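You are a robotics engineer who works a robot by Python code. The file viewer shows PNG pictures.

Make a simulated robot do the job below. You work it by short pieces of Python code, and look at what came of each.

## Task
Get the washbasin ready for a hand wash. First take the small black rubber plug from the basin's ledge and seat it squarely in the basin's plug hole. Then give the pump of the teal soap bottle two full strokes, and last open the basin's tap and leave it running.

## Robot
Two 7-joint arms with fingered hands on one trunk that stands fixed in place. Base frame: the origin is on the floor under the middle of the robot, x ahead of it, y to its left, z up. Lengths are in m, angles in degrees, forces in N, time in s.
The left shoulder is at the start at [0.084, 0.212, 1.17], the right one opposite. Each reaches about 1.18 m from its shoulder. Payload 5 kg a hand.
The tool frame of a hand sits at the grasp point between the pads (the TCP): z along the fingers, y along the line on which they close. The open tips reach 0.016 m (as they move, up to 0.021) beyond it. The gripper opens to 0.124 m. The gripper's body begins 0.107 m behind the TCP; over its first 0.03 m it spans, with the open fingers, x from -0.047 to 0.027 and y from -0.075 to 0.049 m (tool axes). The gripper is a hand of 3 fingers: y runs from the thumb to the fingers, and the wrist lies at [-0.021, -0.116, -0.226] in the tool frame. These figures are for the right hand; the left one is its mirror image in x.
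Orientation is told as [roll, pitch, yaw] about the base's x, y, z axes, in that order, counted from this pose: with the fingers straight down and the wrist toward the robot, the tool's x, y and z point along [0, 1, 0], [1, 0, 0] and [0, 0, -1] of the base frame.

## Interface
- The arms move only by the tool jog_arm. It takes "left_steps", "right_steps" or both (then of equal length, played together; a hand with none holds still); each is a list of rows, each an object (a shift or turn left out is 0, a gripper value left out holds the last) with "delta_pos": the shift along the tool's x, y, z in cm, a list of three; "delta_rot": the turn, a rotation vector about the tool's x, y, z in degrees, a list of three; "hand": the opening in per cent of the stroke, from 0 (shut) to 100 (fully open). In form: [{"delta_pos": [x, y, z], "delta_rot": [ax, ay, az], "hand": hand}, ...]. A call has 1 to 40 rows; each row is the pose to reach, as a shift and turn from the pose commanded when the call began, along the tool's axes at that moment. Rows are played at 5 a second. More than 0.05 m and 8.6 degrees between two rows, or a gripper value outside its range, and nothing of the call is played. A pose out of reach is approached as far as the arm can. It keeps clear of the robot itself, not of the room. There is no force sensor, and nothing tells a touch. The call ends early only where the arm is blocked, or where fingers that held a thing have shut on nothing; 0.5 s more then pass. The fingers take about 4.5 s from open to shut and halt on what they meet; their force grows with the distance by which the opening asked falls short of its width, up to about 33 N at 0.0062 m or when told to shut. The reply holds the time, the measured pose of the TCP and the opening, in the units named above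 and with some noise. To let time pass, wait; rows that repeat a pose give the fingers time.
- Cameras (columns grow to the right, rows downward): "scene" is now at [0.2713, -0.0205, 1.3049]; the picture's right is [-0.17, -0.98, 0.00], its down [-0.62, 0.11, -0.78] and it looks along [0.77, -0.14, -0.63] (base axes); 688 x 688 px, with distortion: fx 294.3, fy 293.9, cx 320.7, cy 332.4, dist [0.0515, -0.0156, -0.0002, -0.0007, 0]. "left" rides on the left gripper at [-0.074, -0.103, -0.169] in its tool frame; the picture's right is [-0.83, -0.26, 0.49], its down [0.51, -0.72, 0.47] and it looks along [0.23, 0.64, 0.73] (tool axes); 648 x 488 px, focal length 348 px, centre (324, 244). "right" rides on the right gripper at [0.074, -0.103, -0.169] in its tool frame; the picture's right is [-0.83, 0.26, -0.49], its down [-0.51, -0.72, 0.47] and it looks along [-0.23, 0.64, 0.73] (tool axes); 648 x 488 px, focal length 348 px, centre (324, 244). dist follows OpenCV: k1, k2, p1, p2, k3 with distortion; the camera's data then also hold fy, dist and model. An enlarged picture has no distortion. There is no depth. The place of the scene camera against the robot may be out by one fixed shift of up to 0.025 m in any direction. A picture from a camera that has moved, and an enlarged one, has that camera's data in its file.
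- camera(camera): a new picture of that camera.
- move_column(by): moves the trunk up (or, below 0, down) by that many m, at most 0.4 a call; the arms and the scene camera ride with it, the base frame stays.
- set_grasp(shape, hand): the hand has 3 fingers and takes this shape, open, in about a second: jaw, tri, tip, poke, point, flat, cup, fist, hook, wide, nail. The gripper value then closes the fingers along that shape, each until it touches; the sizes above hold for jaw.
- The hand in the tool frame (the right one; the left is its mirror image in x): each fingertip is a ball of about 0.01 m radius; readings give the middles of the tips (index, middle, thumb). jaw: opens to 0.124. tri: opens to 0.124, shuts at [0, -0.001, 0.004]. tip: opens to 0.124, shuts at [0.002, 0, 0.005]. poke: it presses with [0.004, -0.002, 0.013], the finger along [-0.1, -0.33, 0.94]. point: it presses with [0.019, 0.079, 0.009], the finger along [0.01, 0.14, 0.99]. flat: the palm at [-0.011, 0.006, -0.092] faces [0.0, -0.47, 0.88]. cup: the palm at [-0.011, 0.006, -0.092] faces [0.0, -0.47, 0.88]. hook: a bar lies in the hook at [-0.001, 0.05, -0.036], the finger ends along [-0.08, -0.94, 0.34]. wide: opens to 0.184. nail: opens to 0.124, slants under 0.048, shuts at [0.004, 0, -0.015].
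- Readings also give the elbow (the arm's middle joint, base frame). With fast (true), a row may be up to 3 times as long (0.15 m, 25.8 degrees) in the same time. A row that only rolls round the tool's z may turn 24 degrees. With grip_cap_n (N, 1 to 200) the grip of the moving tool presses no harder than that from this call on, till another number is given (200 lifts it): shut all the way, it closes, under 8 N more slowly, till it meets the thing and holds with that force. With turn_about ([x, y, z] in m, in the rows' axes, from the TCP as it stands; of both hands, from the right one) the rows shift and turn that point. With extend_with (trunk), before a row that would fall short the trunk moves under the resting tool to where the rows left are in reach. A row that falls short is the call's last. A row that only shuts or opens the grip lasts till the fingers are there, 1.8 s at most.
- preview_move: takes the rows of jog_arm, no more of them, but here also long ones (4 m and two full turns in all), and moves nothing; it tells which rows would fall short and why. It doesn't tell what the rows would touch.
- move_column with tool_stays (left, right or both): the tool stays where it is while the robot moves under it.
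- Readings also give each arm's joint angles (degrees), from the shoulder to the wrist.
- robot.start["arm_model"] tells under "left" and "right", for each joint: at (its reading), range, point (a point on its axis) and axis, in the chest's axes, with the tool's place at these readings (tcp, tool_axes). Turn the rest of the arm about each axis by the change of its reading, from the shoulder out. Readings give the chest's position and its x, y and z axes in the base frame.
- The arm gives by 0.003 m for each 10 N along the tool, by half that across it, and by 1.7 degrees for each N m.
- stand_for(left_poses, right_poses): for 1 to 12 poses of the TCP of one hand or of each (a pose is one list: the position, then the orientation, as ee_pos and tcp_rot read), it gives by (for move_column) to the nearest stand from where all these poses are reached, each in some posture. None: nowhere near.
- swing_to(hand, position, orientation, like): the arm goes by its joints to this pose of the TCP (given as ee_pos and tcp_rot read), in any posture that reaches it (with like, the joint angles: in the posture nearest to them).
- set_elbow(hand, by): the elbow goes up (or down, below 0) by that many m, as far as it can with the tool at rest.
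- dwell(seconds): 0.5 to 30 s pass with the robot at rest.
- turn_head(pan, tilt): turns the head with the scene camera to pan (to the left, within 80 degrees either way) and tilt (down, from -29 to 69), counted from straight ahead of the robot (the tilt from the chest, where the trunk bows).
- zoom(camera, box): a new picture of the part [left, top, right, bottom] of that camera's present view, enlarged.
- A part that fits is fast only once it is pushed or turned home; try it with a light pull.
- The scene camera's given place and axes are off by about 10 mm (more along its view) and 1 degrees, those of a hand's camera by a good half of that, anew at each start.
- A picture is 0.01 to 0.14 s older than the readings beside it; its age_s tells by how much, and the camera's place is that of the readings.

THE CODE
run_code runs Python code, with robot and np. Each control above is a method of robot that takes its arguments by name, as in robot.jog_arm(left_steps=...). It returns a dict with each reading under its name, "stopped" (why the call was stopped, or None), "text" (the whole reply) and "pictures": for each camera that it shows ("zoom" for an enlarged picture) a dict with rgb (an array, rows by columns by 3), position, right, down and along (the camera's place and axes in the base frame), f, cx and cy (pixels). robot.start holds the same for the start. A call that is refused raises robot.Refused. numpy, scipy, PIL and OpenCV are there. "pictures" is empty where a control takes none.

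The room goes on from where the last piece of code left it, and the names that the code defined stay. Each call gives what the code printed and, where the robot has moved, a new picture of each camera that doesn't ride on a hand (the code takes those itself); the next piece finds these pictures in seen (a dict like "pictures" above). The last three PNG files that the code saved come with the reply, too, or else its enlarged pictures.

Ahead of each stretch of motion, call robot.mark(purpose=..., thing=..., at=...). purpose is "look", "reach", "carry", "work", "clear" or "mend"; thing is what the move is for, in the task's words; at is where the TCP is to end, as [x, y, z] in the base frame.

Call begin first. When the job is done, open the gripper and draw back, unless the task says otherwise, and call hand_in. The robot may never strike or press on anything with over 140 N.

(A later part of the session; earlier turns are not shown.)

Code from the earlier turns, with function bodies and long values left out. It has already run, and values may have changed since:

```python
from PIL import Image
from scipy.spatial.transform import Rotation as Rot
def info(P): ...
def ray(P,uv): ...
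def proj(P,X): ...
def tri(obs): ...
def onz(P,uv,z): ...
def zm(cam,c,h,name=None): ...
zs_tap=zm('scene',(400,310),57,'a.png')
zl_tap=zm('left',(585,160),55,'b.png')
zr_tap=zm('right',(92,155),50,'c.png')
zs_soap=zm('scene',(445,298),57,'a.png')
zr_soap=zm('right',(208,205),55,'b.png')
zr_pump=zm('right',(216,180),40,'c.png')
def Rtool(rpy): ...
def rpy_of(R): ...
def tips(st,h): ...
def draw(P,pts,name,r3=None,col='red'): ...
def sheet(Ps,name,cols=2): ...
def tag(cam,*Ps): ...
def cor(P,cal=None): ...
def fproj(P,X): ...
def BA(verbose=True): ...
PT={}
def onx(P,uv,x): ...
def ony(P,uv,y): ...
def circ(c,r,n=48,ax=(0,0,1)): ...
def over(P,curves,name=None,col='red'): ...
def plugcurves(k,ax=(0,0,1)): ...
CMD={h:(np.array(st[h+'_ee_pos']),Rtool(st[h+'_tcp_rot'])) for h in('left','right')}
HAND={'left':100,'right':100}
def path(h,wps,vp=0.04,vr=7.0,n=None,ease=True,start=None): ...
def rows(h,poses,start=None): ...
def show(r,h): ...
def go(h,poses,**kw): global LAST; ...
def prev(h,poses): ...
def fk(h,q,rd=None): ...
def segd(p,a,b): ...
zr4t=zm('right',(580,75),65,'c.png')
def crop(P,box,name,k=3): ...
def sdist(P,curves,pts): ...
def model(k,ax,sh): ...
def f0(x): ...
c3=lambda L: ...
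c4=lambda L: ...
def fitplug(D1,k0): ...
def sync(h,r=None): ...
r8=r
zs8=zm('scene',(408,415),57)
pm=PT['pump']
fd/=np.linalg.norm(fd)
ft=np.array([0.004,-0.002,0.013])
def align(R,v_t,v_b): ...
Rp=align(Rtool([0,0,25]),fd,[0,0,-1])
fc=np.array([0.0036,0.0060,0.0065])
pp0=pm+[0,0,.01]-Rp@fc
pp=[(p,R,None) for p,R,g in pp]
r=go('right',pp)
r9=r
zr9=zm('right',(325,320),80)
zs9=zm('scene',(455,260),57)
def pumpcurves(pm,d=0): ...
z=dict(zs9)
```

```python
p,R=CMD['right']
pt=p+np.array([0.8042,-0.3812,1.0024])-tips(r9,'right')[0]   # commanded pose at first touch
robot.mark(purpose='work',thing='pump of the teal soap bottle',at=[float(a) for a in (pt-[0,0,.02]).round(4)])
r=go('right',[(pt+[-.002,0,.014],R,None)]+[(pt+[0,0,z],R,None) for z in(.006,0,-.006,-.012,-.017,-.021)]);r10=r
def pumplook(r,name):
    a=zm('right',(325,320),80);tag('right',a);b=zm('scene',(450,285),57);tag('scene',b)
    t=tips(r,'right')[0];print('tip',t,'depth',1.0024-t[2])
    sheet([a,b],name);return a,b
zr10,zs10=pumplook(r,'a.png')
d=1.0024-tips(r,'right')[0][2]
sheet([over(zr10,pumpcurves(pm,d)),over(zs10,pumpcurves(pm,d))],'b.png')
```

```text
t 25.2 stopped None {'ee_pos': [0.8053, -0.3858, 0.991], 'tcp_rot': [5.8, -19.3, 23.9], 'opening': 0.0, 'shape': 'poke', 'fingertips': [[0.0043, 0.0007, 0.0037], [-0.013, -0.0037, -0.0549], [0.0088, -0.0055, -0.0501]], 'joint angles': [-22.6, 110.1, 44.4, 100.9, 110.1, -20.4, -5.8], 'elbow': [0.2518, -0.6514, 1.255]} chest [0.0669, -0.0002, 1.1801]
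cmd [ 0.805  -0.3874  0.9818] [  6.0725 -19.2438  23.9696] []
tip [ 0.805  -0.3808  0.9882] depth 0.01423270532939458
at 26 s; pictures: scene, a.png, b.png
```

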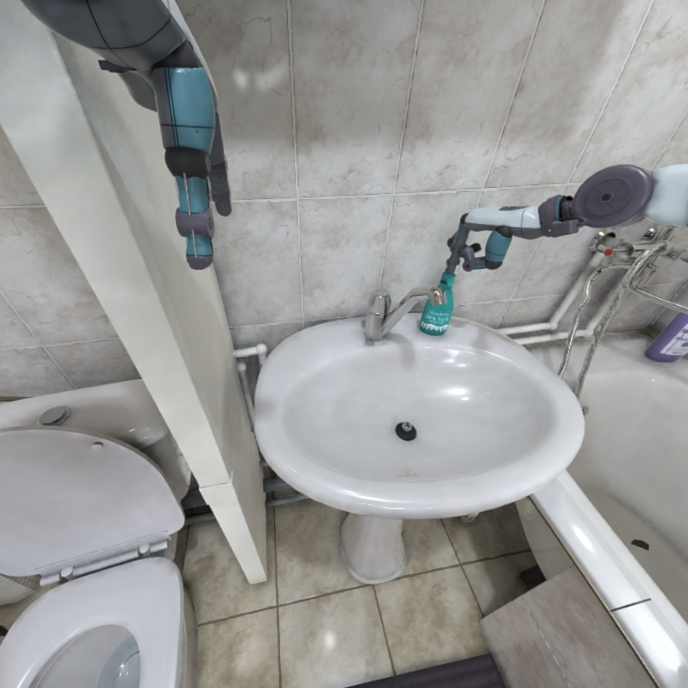

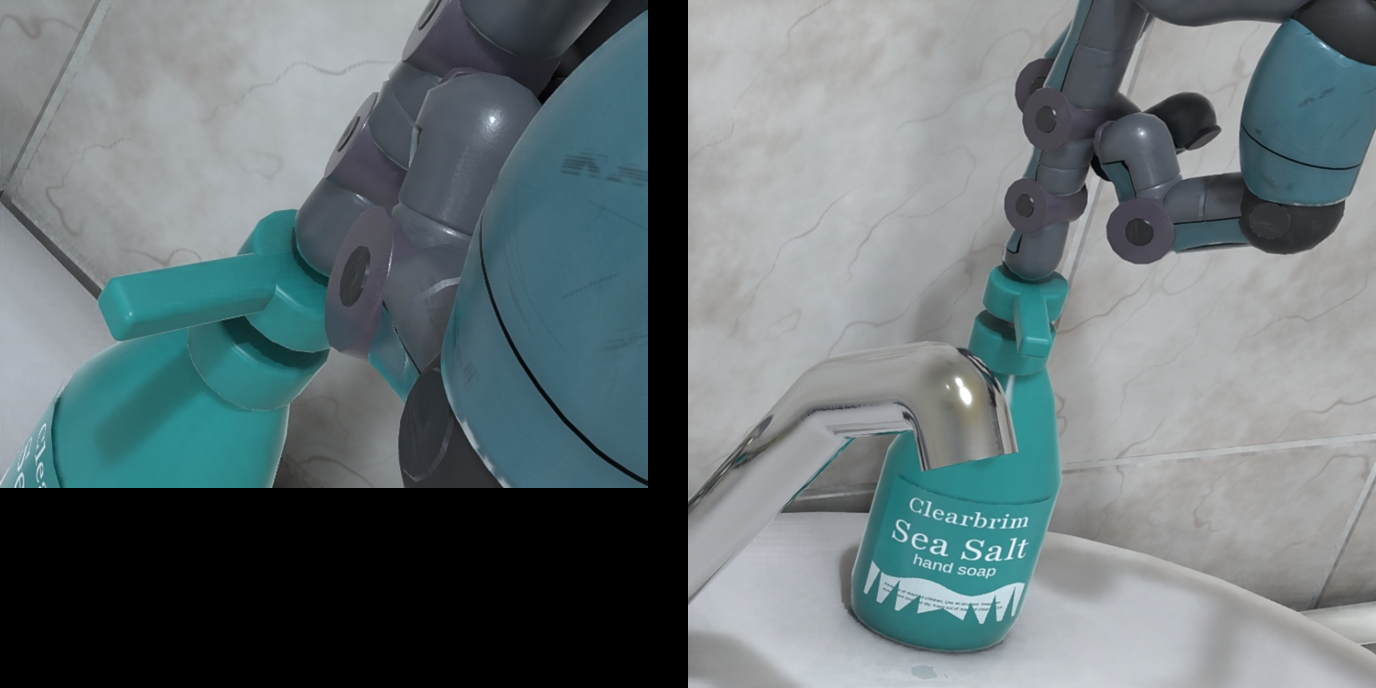

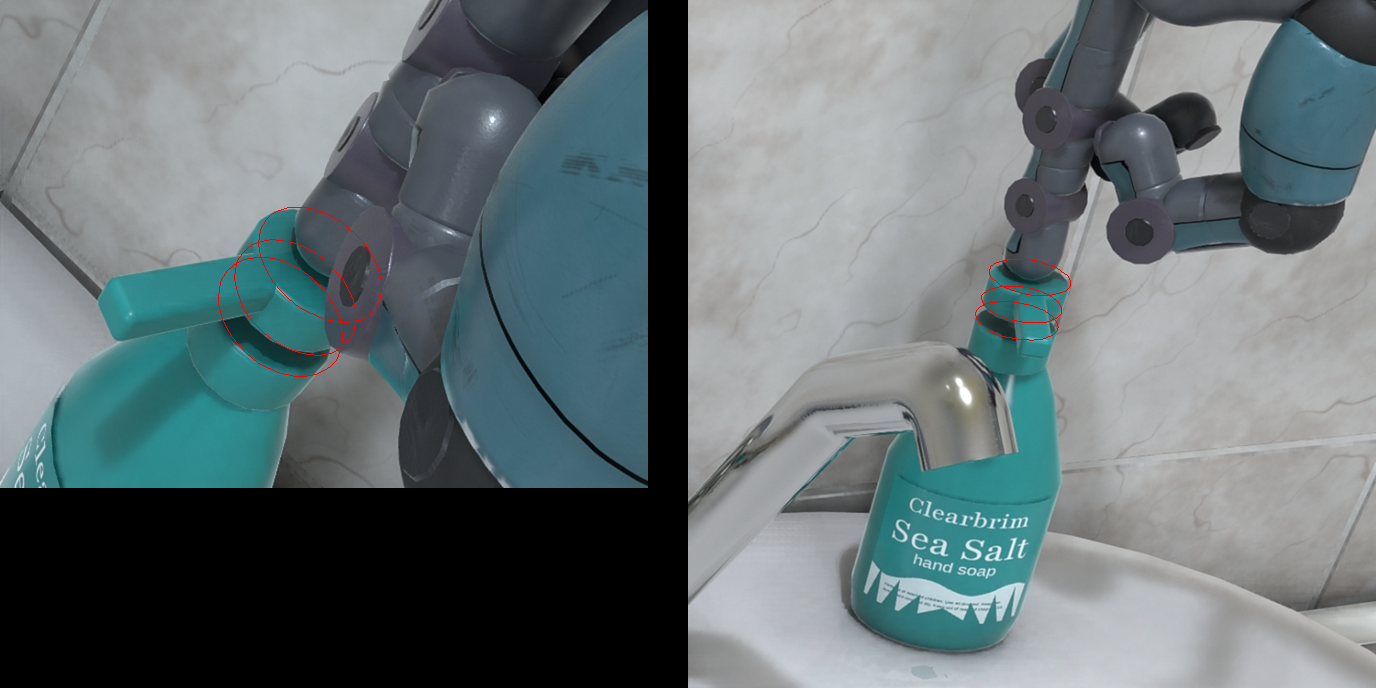

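```python
r=go('right',[(pt+[0,0,z],R,None) for z in(-.025,)]);r11=r
zr11,zs11=pumplook(r,'a.png')
im=np.hstack([np.array(Image.fromarray(z['rgb']).crop((260,230,400,390)).resize((560,640),Image.BICUBIC)) for z in(zs10,zs11)]);Image.fromarray(im).save('b.png')
```

```text
t 30.4 stopped None {'ee_pos': [0.8054, -0.3864, 0.9904], 'tcp_rot': [5.8, -19.6, 24.0], 'opening': 0.0, 'shape': 'poke', 'fingertips': [[0.0043, 0.0007, 0.0037], [-0.013, -0.0037, -0.0549], [0.0088, -0.0055, -0.0501]], 'joint angles': [-22.8, 110.0, 44.5, 100.8, 110.1, -20.0, -6.1], 'elbow': [0.2526, -0.6543, 1.2572]} chest [0.0664, -0.0001, 1.1801]
cmd [ 0.805  -0.3874  0.9778] [  6.0725 -19.2438  23.9696] []
tip [ 0.8051 -0.3814  0.9876] depth 0.014823589007781912
at 30 s; pictures: scene, a.png, b.png
```

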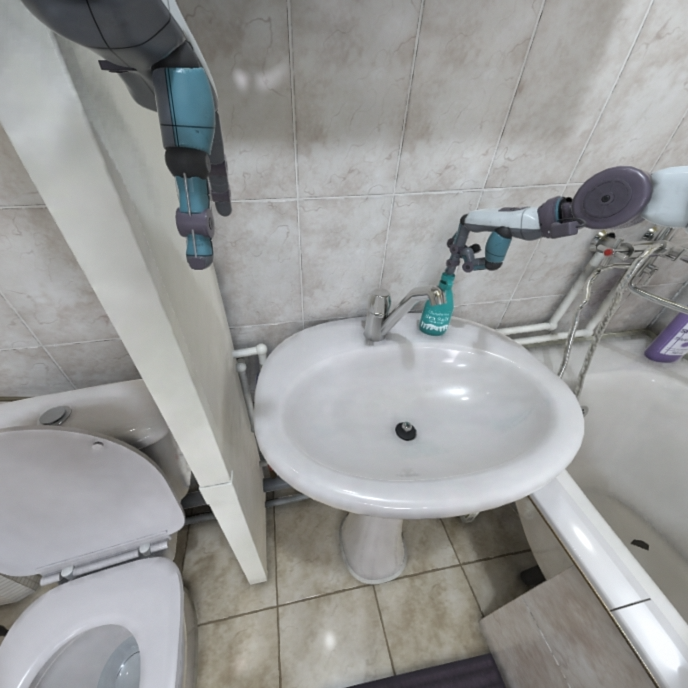

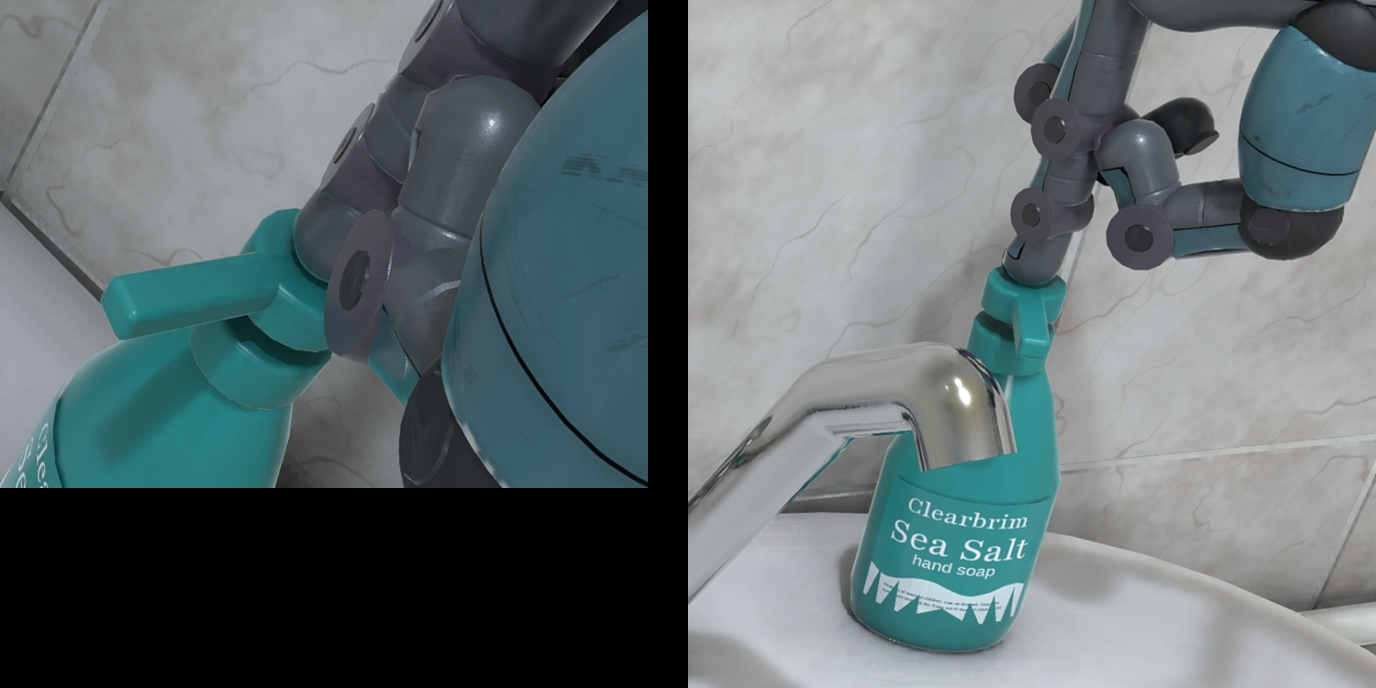

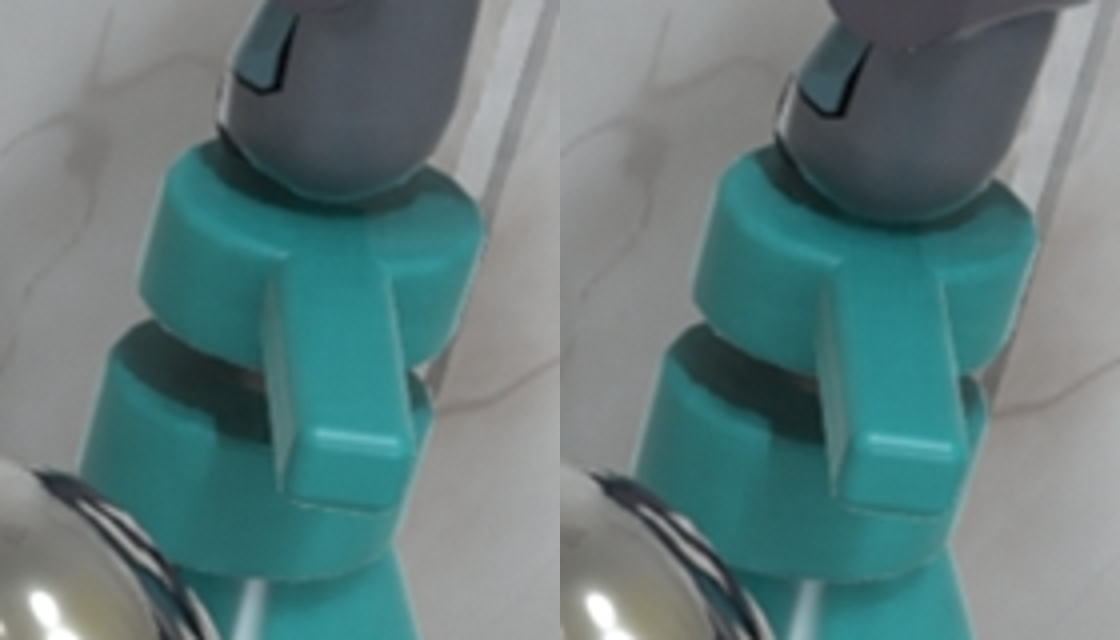

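```python
robot.mark(purpose='work',thing='pump of the teal soap bottle',at=[float(a) for a in (pt+[0,0,.005]).round(4)])
r=go('right',[(pt+[0,0,z],R,None) for z in(-.020,-.013,-.006,0,.004)]);r12=r
zr12,zs12=pumplook(r,'a.png')
sheet([over(zr12,pumpcurves(pm)),over(zs12,pumpcurves(pm))],'b.png')
```

```text
t 32.0 stopped None {'ee_pos': [0.8056, -0.3856, 1.01], 'tcp_rot': [5.9, -19.0, 24.0], 'opening': 0.0, 'shape': 'poke', 'fingertips': [[0.0047, 0.0012, 0.0036], [-0.013, -0.0037, -0.0549], [0.0097, -0.0046, -0.0494]], 'joint angles': [-20.6, 110.1, 44.6, 101.0, 110.1, -22.5, -4.9], 'elbow': [0.2489, -0.6517, 1.2657]} chest [0.0676, 0.0001, 1.1808]
cmd [ 0.805  -0.3874  1.0068] [  6.0725 -19.2438  23.9696] []
tip [ 0.8055 -0.3801  1.0075] depth -0.005061649407458679
at 32 s; pictures: scene, a.png, b.png
```

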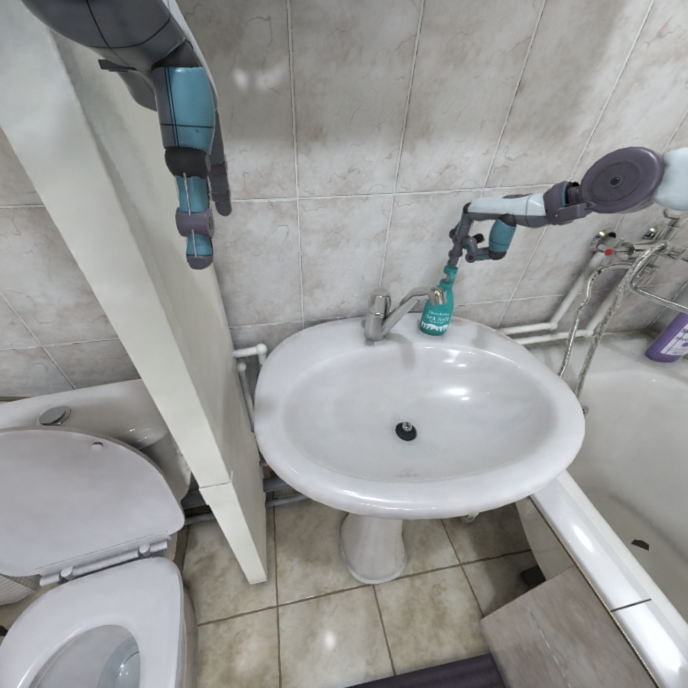

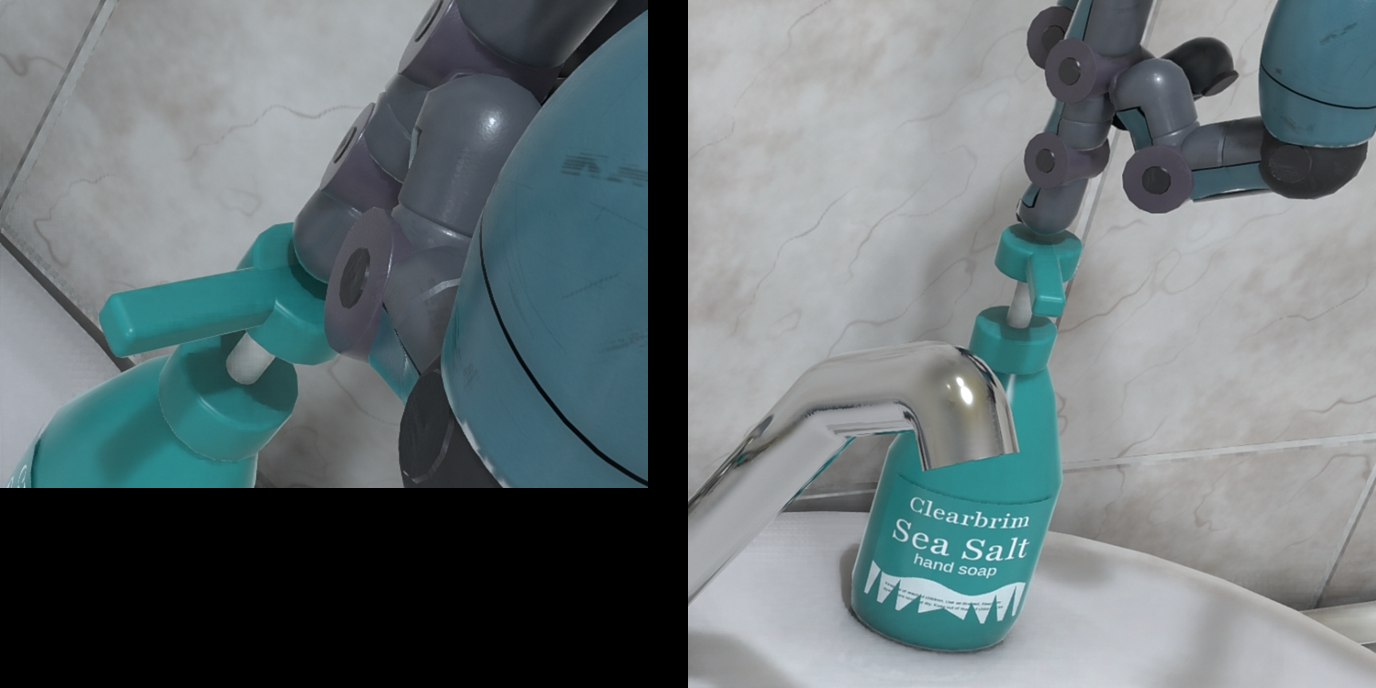

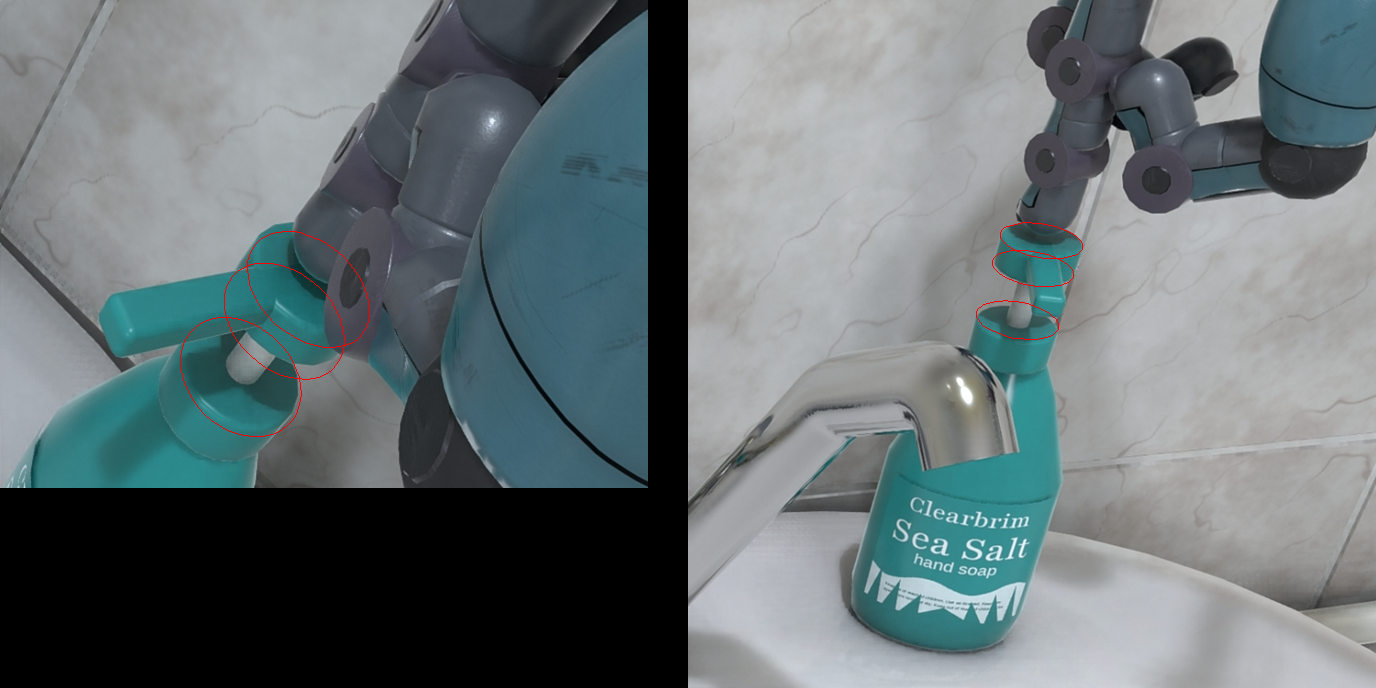

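```python
robot.mark(purpose='work',thing='pump of the teal soap bottle',at=[float(a) for a in (pt-[0,0,.015]).round(4)])
r=go('right',[(pt+[0,0,z],R,None) for z in(0,-.006,-.012,-.018,-.022,-.0245)]);r13=r
zs13=zm('scene',(450,285),57);tag('scene',zs13);print(tips(r,'right')[0])
robot.mark(purpose='clear',thing='pump of the teal soap bottle',at=[float(a) for a in (pt+[-.004,0,.03]).round(4)])
r=go('right',[(pt+[0,0,z],R,None) for z in(-.019,-.011,-.002,.012)]+[(pt+[-.004,0,.03],R,None)]);r14=r
zs14=zm('scene',(450,285),57);tag('scene',zs14)
sheet([zs13,zs14],'a.png')
im=np.hstack([np.array(Image.fromarray(z['rgb']).crop((260,230,400,390)).resize((560,640),Image.BICUBIC)) for z in(zs11,zs13)]);Image.fromarray(im).save('b.png')
```

```text
t 33.7 stopped None {'ee_pos': [0.8039, -0.383, 0.9921], 'tcp_rot': [5.8, -19.6, 24.0], 'opening': 0.0, 'shape': 'poke', 'fingertips': [[0.0036, 0.0014, 0.0043], [-0.013, -0.0037, -0.0549], [0.0097, -0.0046, -0.0494]], 'joint angles': [-22.3, 110.1, 44.0, 101.2, 109.6, -19.9, -5.3], 'elbow': [0.2499, -0.6543, 1.2591]} chest [0.0658, -0.0006, 1.1796]
cmd [ 0.805  -0.3874  0.9783] [  6.0725 -19.2438  23.9696] []
[ 0.8047 -0.3783  0.9889]
t 35.9 stopped None {'ee_pos': [0.7987, -0.3849, 1.0372], 'tcp_rot': [5.8, -19.0, 24.0], 'opening': 0.0, 'shape': 'poke', 'fingertips': [[0.0042, 0.001, 0.0038], [-0.013, -0.0037, -0.0549], [0.0097, -0.0046, -0.0494]], 'joint angles': [-17.5, 109.5, 44.6, 101.7, 109.7, -25.3, -3.5], 'elbow': [0.2422, -0.6532, 1.2695]} chest [0.0666, 0.0011, 1.1799]
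cmd [ 0.801  -0.3874  1.0328] [  6.0725 -19.2438  23.9696] []
at 37 s; pictures: scene, a.png, b.png
```

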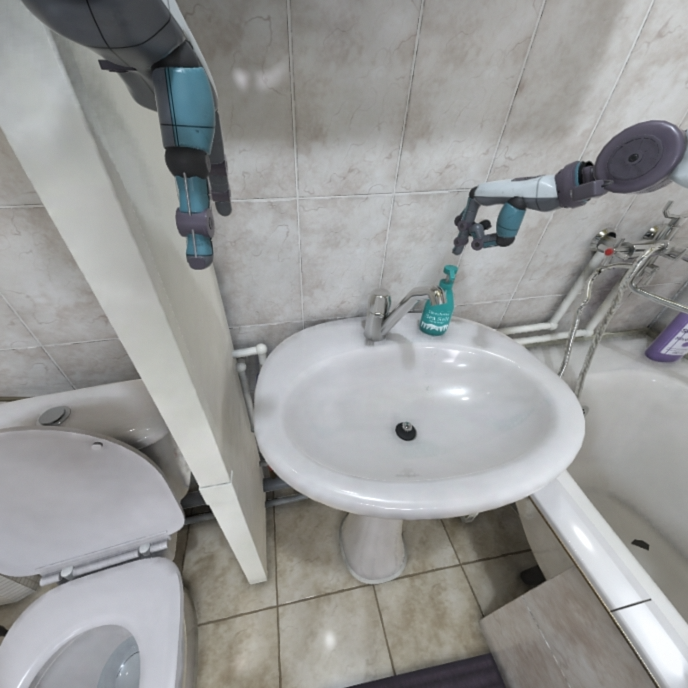

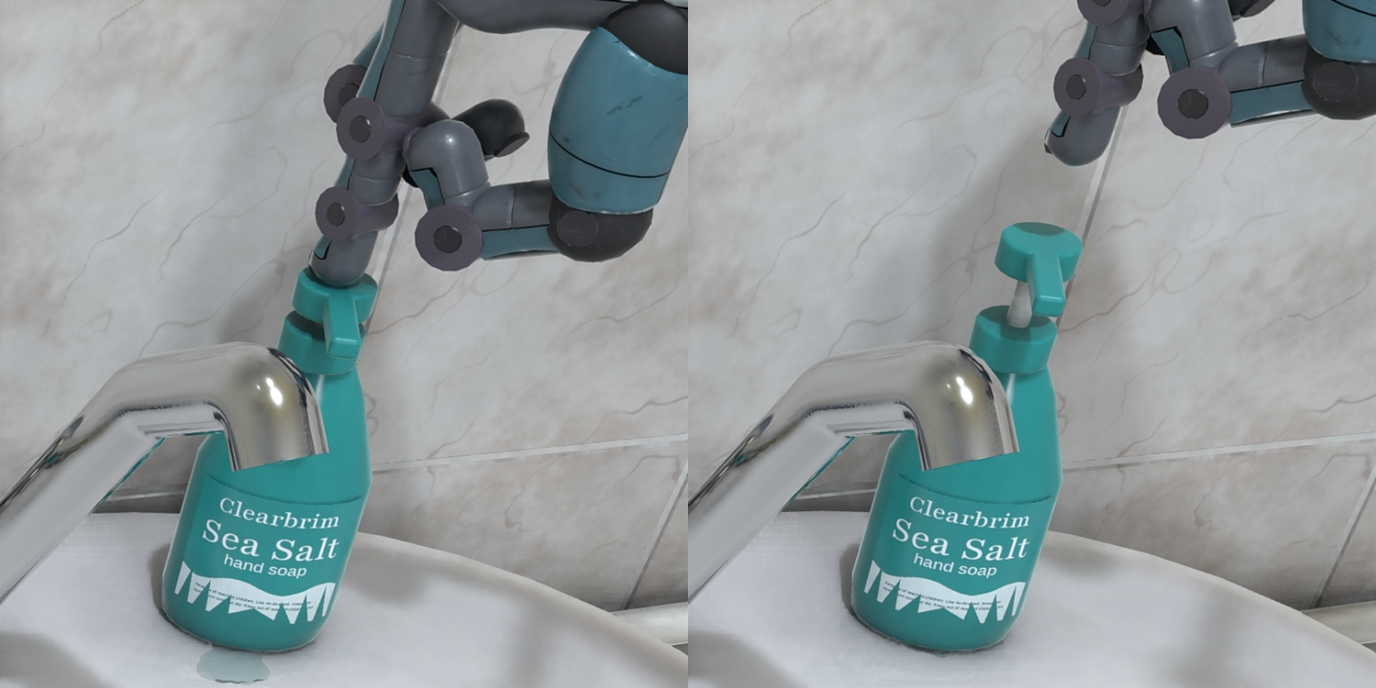

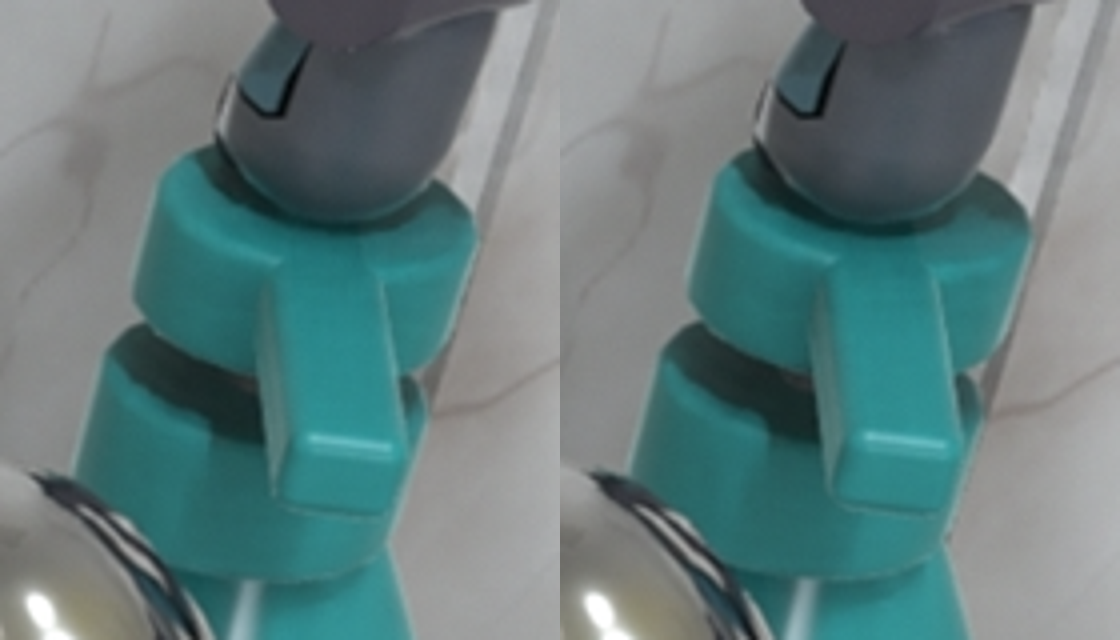

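```python
ct=PT['captop'].copy();lt=PT['levertip'].copy()
print(tri([(cor(zs_tap),(217,375)),(cor(zl_tap),(308,351)),(cor(zr_tap),(101,199)),(cor(zr4t),(325,100))]))
ul=np.r_[(lt-ct)[:2],0];Ll=np.linalg.norm(ul);ul/=Ll;wl=np.cross([0,0,1],ul);ez=np.array([0,0,1.]);print(ul,Ll,np.degrees(np.arctan2(ul[1],ul[0])))
ax0=np.r_[ct[:2],0]
def lever(th=0,zp=0.905):
    Rr=Rot.from_rotvec(-wl*np.radians(th)).as_matrix();pv=ax0+zp*ez
    def T(X): return (np.array(X)-pv)@Rr.T+pv
    def P(a,b,z): return ax0+a*ul+b*wl+z*ez
    top=[P(.02,-.0115,.938),P(.082,-.011,.939),P(.082,.011,.939),P(.02,.0115,.938),P(.02,-.0115,.938)]
    bot=[P(.02,-.0115,.927),P(.082,-.011,.930),P(.082,.011,.930),P(.02,.0115,.927)]
    return [T(top),T(bot),T(circ(ct,.018)),T(circ(ax0+.895*ez,.024))]
body=[circ(ax0+.822*ez,.027)]
sheet([over(P,lever()+body) for P in(zs_tap,zl_tap,zr_tap,zr4t)],'a.png')
se=tri([(cor(zs_tap),(577,311)),(cor(zr_tap),(246,431))])[0];us=np.r_[(se-ct)[:2],0];us/=np.linalg.norm(us);ns=np.cross(ez,us)
def onpl(P,uv,p0,n):
    o,d=ray(cor(P),uv);return o+d*((p0-o)@n)/(d@n)
SP=np.array([onpl(zs_tap,u,ct,ns) for u in[(250,465),(340,355),(440,245),(525,225),(565,250),(577,311)]]);print(SP,(SP-ax0)@us)
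print(np.array([onpl(zl_tap,u,ct,ns) for u in[(350,290),(480,190),(600,90)]]))
```

```text
(array([ 0.7386, -0.2042,  0.9352]), [0.0007, 0.0007, 0.0007, 0.0006])
[-0.9239  0.3827  0.    ] 0.08162368466928623 157.49706754033664
[[ 0.7868 -0.2452  0.8535]
 [ 0.7553 -0.257   0.9259]
 [ 0.7258 -0.2681  0.9874]
 [ 0.6986 -0.2783  1.0096]
 [ 0.6839 -0.2838  1.0092]
 [ 0.6748 -0.2872  0.9933]] [0.0289 0.0625 0.094  0.1231 0.1388 0.1485]
[[ 0.7804 -0.2476  0.8837]
 [ 0.7521 -0.2582  0.9421]
 [ 0.7323 -0.2656  0.9859]]
at 37 s; pictures: a.png
```

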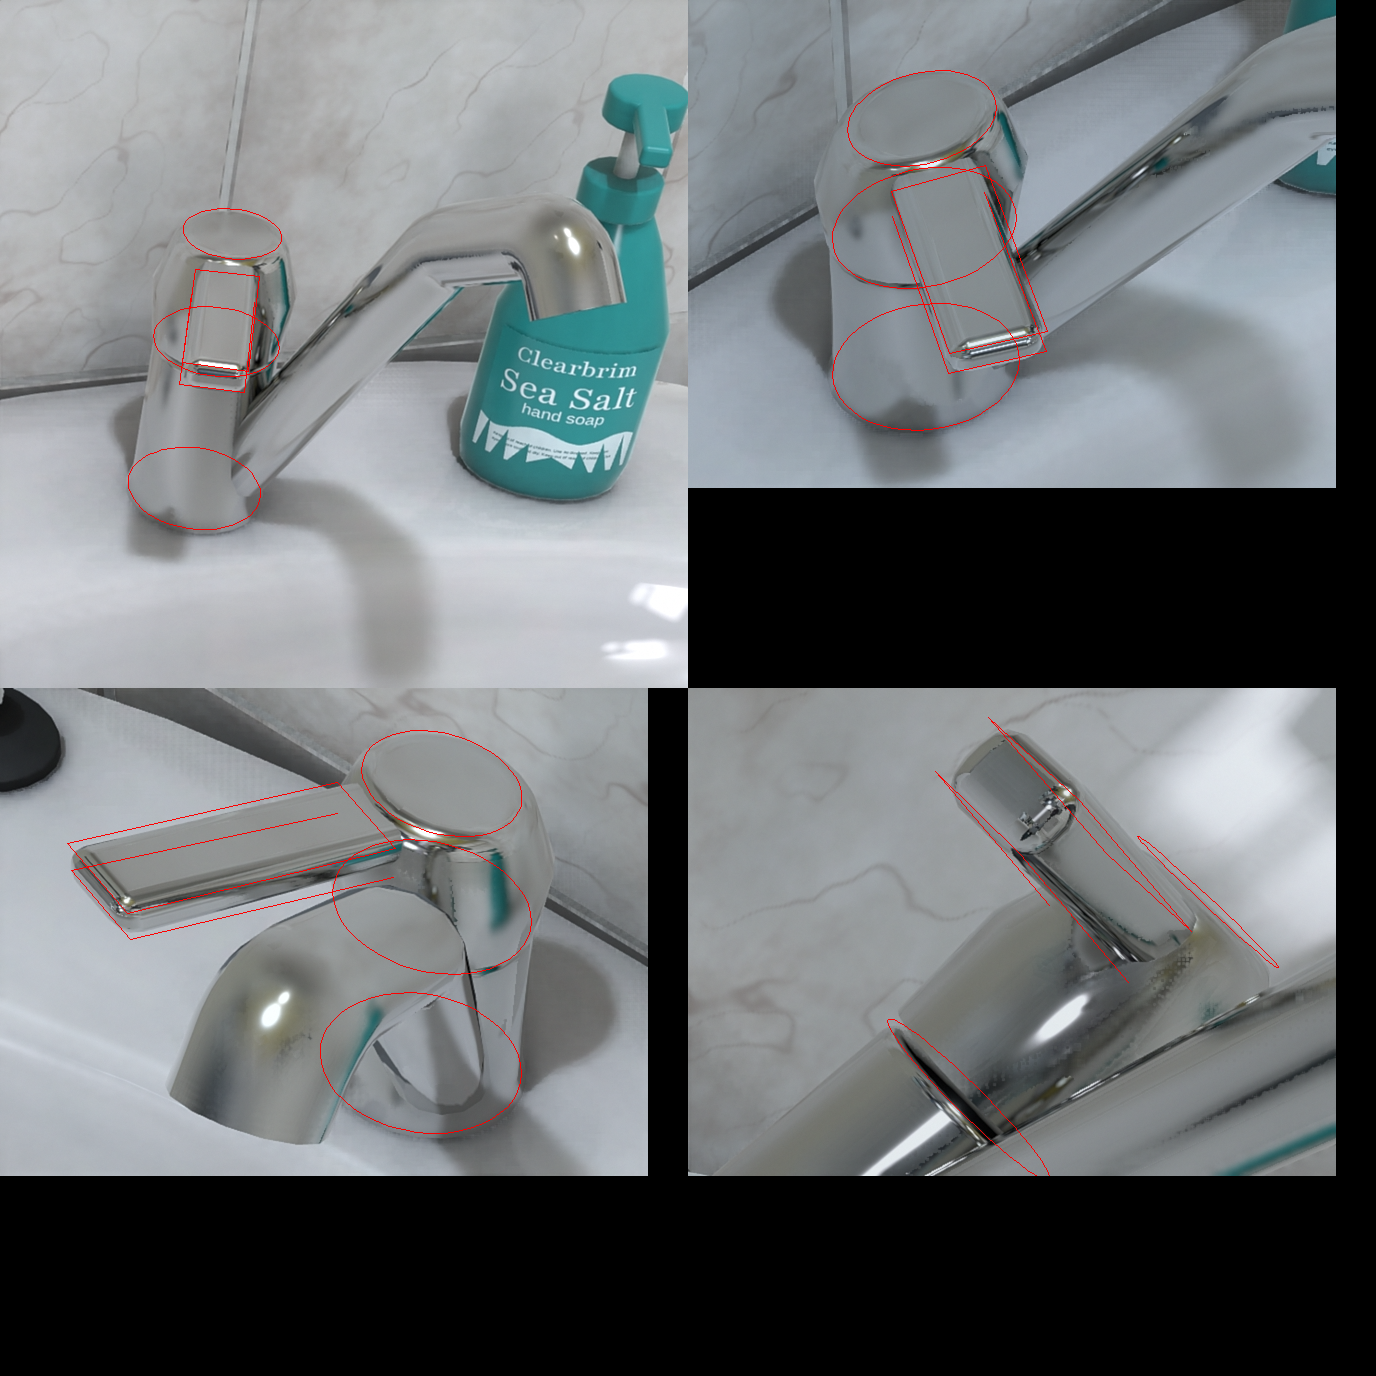

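```python
R8=Rtool(r8['right_tcp_rot']);p8=np.array(r8['right_ee_pos'])
for u,xo in(((520,402),0),((558,412),.012),((645,365),.012),((625,230),.012),((316,265),.022),((314,202),.022),((400,95),.02)):
    print(R8.T@(onpl(zs8,u,p8+xo*R8[:,0],R8[:,0])-p8))
sync('right')
Rt=Rtool([0,-60,-22.5]);th_t=np.array([0,-0.032,0.003])
def lp(a,z,b=0): return ax0+a*ul+b*wl+z*ez
p_in=lp(.067,.9135)-Rt@th_t;p_pre=p_in+0.055*ul+[0,0,.004];print(p_in,p_pre)
HAND['right']=100
pp=path('right',[([0.765,-0.375,1.095],[4,-28,16],85),([0.67,-0.285,1.11],[2,-42,-2],65),([0.645,-0.195,1.03],[0,-54,-17],45),(p_pre+0.02*ul+[0,0,.015],Rt,36),(p_pre,Rt,34)],vp=0.035,vr=6)
HP=lambda g:[([0,-.011-.061*g/100,.003],.011),([0,-.03-.045*g/100,-.015],.013),([0,-.055,-.045],.016),([.005,-.055,-.09],.025),([.01,.01+.061*g/100,.004],.011),([-.014,.01+.061*g/100,.004],.011),([.01,.045,-.042],.013),([-.014,.045,-.042],.013),([0,.03,-.09],.035),([-.005,-.02,-.12],.035),([-.021,-.083,-.18],.04),([-.021,-.116,-.226],.065),([.074,-.103,-.169],.025)]
def clear(poses):
    for p,R,g in poses:
        ds=[];dl=[]
        for q,rad in HP(g):
            X=p+R@np.array(q)
            ds.append(min(segd(X,SP[i],SP[i+1])[0] for i in range(5))-rad-.016);dl.append(segd(X,lp(0,.935),lp(.075,.935))[0]-rad-.008)
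        print(p,rpy_of(R).round(),round(g),'spout',round(min(ds),3),np.argmin(ds),'lever',round(min(dl),3),'wrist',p+R@[-.021,-.116,-.226])
clear(pp+[(p_in,Rt,34),(lp(.052,.948)-Rt@th_t,Rt,34)]);pv=prev('right',pp+[(p_in,Rt,34),(lp(.052,.948)-Rt@th_t,Rt,34)])
```

```text
[-0.     -0.0322  0.0059]
[ 0.012  -0.045  -0.0191]
[ 0.012  -0.0573 -0.0632]
[ 0.012  -0.0344 -0.104 ]
[ 0.022   0.0387 -0.0089]
[ 0.022   0.0473 -0.0351]
[ 0.02    0.0356 -0.1006]
[ 0.7643 -0.2146  0.9427] [ 0.7135 -0.1935  0.9467]
[ 0.7944 -0.3846  1.0485] [  6. -20.  23.] 98 spout 0.109 0 lever 0.162 wrist [ 0.6391 -0.4963  1.217 ]
[ 0.7847 -0.3823  1.0708] [  5. -23.  20.] 93 spout 0.104 0 lever 0.18 wrist [ 0.6163 -0.4882  1.2301]
[ 0.7695 -0.3768  1.0924] [  4. -27.  17.] 87 spout 0.098 0 lever 0.197 wrist [ 0.5843 -0.4724  1.239 ]
[ 0.7504 -0.3672  1.0994] [  4. -30.  13.] 81 spout 0.085 0 lever 0.2 wrist [ 0.5503 -0.4501  1.2338]
[ 0.7257 -0.3489  1.1043] [  3. -34.   9.] 77 spout 0.067 0 lever 0.193 wrist [ 0.5126 -0.4167  1.2266]
[ 0.7003 -0.3254  1.1077] [  3. -37.   5.] 72 spout 0.055 0 lever 0.184 wrist [ 0.4761 -0.3762  1.2179]
[ 0.6791 -0.3005  1.1096] [  2. -40.   1.] 68 spout 0.052 0 lever 0.178 wrist [ 0.4461 -0.3332  1.2076]
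[ 0.6668 -0.2773  1.1089] [  2. -43.  -3.] 63 spout 0.055 0 lever 0.171 wrist [ 0.427  -0.2916  1.1944]
[ 0.6576 -0.2499  1.0952] [  1. -46.  -8.] 58 spout 0.057 0 lever 0.156 wrist [ 0.4132 -0.2435  1.1674]
[ 0.6502 -0.222   1.0712] [  1. -49. -12.] 53 spout 0.066 0 lever 0.138 wrist [ 0.4037 -0.1947  1.1299]
[ 0.6458 -0.201   1.0441] [  0. -52. -15.] 47 spout 0.063 5 lever 0.123 wrist [ 0.3991 -0.1557  1.0899]
[ 0.6472 -0.1927  1.0197] [ -0. -55. -18.] 43 spout 0.055 5 lever 0.109 wrist [ 0.4014 -0.1341  1.0535]
[ 0.6646 -0.1882  0.9932] [ -0. -58. -21.] 40 spout 0.046 5 lever 0.083 wrist [ 0.4206 -0.1178  1.0143]
[ 0.6889 -0.186   0.9678] [ -0. -60. -22.] 37 spout 0.039 5 lever 0.052 wrist [ 0.4463 -0.1087  0.9808]
[ 0.7051 -0.189   0.953 ] [ -0. -60. -22.] 35 spout 0.032 5 lever 0.032 wrist [ 0.4626 -0.1113  0.9655]
[ 0.7135 -0.1935  0.9467] [ -0. -60. -22.] 34 spout 0.025 5 lever 0.021 wrist [ 0.4711 -0.1158  0.9593]
[ 0.7643 -0.2146  0.9427] [  0. -60. -22.] 34 spout 0.018 5 lever 0.002 wrist [ 0.5219 -0.1369  0.9553]
[ 0.7782 -0.2203  0.9772] [  0. -60. -22.] 34 spout 0.021 0 lever -0.011 wrist [ 0.5357 -0.1426  0.9898]
right hand would fall short: row 9, 10, 11, 12, 13, 14 (row 9: joint 4 at its end (1 is at the shoulder); short by 0.031 m and 5.0 degrees; another posture of the arm reaches the last pose; with extend_with the robot looks for a place from which the rows are in reach)
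right fingertips at the last pose, as now bent (base frame): [[0.785, -0.219, 0.975], [0.728, -0.214, 1.001], [0.742, -0.195, 0.998]]
at 38 s; pictures: scene
```

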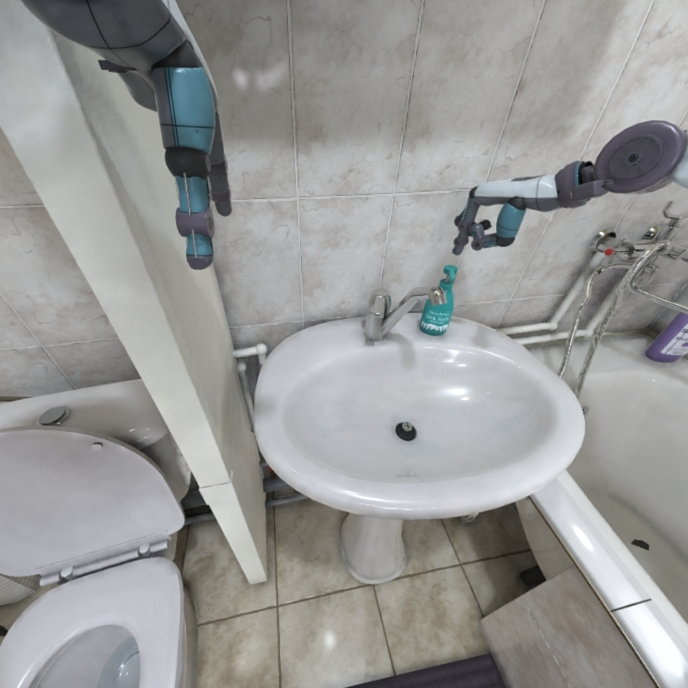

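```python
Rt=Rtool([0,-60,-22.5]);th_t=np.array([0,-0.0295,0.0035])
p_in=lp(.067,.9135)-Rt@th_t;p_pre=p_in+0.055*ul+[0,0,.003];print(p_in,p_pre)
pp=path('right',[([0.785,-0.37,1.09],[4,-25,17],86),([0.735,-0.28,1.11],[2,-36,0],66),([0.70,-0.185,1.055],[0,-47,-15],46),(p_pre+0.016*ul+[0,0.004,.025],[0,-57,-21.5],33),(p_pre,Rt,30)],vp=0.03,vr=5.5)
ex=[(p_in,Rt,30),(lp(.052,.948)-Rt@th_t,Rt,30)]
clear(pp+ex);pv=prev('right',pp+ex)
```

```text
[ 0.7628 -0.2139  0.9408] [ 0.712  -0.1929  0.9438]
[ 0.7969 -0.3837  1.0483] [  5. -20.  23.] 97 spout 0.109 0 lever 0.161 wrist [ 0.6427 -0.4949  1.2181]
[ 0.7926 -0.3793  1.07  ] [  5. -22.  21.] 92 spout 0.104 0 lever 0.177 wrist [ 0.6274 -0.484   1.2334]
[ 0.7854 -0.3705  1.0896] [  4. -25.  17.] 86 spout 0.097 0 lever 0.191 wrist [ 0.6057 -0.4646  1.244 ]
[ 0.7757 -0.3566  1.0974] [  3. -28.  13.] 81 spout 0.083 0 lever 0.186 wrist [ 0.5828 -0.438   1.2428]
[ 0.7635 -0.336   1.1035] [  3. -30.   9.] 76 spout 0.065 0 lever 0.176 wrist [ 0.5588 -0.403   1.2399]
[ 0.7506 -0.3121  1.1078] [  3. -33.   5.] 72 spout 0.049 0 lever 0.163 wrist [ 0.5357 -0.3633  1.2348]
[ 0.7388 -0.2882  1.1098] [  2. -35.   1.] 68 spout 0.042 0 lever 0.152 wrist [ 0.5153 -0.3231  1.2274]
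[ 0.7287 -0.2648  1.1082] [  2. -38.  -2.] 63 spout 0.041 0 lever 0.142 wrist [ 0.4985 -0.283   1.216 ]
[ 0.7184 -0.2366  1.0991] [  1. -40.  -6.] 58 spout 0.047 0 lever 0.128 wrist [ 0.4831 -0.2367  1.1973]
[ 0.709  -0.2094  1.0846] [  1. -42. -10.] 54 spout 0.061 0 lever 0.116 wrist [ 0.4705 -0.1915  1.1728]
[ 0.7022 -0.1901  1.0672] [  0. -45. -13.] 49 spout 0.073 0 lever 0.105 wrist [ 0.4617 -0.1562  1.1446]
[ 0.6995 -0.1846  1.0489] [ -0. -48. -16.] 45 spout 0.073 5 lever 0.092 wrist [ 0.4576 -0.138   1.1142]
[ 0.6983 -0.1836  1.0232] [ -0. -51. -18.] 40 spout 0.057 5 lever 0.073 wrist [ 0.4555 -0.1258  1.0751]
[ 0.6975 -0.1829  0.9935] [ -0. -54. -20.] 36 spout 0.044 5 lever 0.057 wrist [ 0.4545 -0.1158  1.0314]
[ 0.6973 -0.1828  0.9669] [ -0. -57. -22.] 33 spout 0.04 5 lever 0.046 wrist [ 0.4545 -0.1093  0.9917]
[ 0.7059 -0.1887  0.951 ] [ -0. -59. -22.] 31 spout 0.032 5 lever 0.028 wrist [ 0.4633 -0.1123  0.9674]
[ 0.712  -0.1929  0.9438] [  0. -60. -23.] 30 spout 0.026 5 lever 0.018 wrist [ 0.4695 -0.1152  0.9563]
[ 0.7628 -0.2139  0.9408] [  0. -60. -22.] 30 spout 0.016 5 lever 0.002 wrist [ 0.5203 -0.1362  0.9533]
[ 0.7766 -0.2196  0.9753] [  0. -60. -22.] 30 spout 0.021 0 lever -0.011 wrist [ 0.5342 -0.142   0.9878]
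every row is in reach
right fingertips at the last pose, as now bent (base frame): [[0.784, -0.218, 0.973], [0.727, -0.213, 0.999], [0.74, -0.195, 0.996]]
at 38 s; pictures: scene
```

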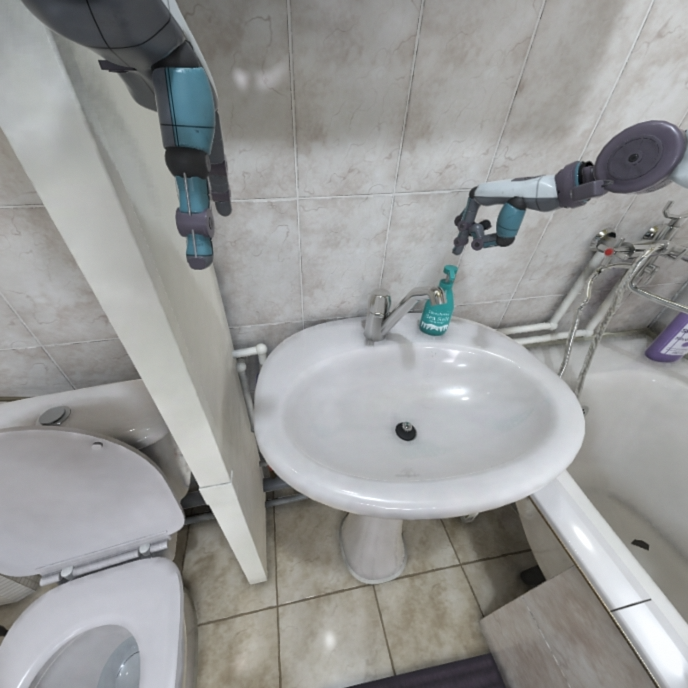

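```python
robot.mark(purpose='reach',thing="basin's tap",at=[float(a) for a in p_in.round(4)])
r=robot.set_grasp(shape='tip',hand='right');LAST=r;show(r,'right')
r=go('right',pp,grip_cap_n=200);r15=r
R15=robot.camera(camera='right')['pictures']['right'];tag('right',R15)
zl15=zm('left',(575,195),70);tag('left',zl15);zs15=zm('scene',(385,325),60);tag('scene',zs15);zr15=zm('right',(340,300),100);tag('right',zr15)
def ov2(P,r,th=0,zp=.905):
    z=dict(P);z['rgb']=over(P,lever(th,zp))['rgb'];draw(cor(z),tips(r,'right')[[0,2]],'tmp.jpg',.01,col='yellow');return {'rgb':np.array(Image.open('tmp.jpg'))}
sheet([ov2(P,r) for P in(zl15,zs15,zr15,R15)],'a.png')
def lc(X): return np.array([(X-ax0)@ul,(X-ax0)@wl,X[2]])
print([lc(t) for t in tips(r,'right')])
```

```text
t 39.3 stopped None {'ee_pos': [0.7992, -0.3848, 1.037], 'tcp_rot': [5.8, -19.0, 24.0], 'opening': 0.1154, 'shape': 'tip', 'fingertips': [[0.0009, 0.0666, 0.0048], [-0.013, -0.0037, -0.0549], [0.0, -0.0704, 0.0025]], 'joint angles': [-17.6, 109.6, 44.6, 101.7, 109.8, -25.3, -3.5], 'elbow': [0.2403, -0.6535, 1.2692]} chest [0.0668, 0.0011, 1.1799]
t 43.8 stopped None {'ee_pos': [0.7146, -0.1927, 0.9432], 'tcp_rot': [0.1, -60.0, -22.6], 'opening': 0.0351, 'shape': 'tip', 'fingertips': [[0.0009, 0.0275, 0.0049], [-0.0127, -0.003, -0.0568], [0.0, -0.0291, 0.0043]], 'joint angles': [-60.7, 136.3, 59.9, 130.1, -20.6, -114.7, 111.6], 'elbow': [0.4491, -0.52, 1.136]} chest [0.0682, -0.0007, 1.1817]
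cmd [ 0.712  -0.1929  0.9438] [  0.  -60.  -22.5] []
[array([ 0.0899, -0.002 ,  0.9646]), array([0.1586, 0.0116, 0.969 ]), array([ 0.1187, -0.0012,  0.9158])]
at 44 s; pictures: scene, a.png
```

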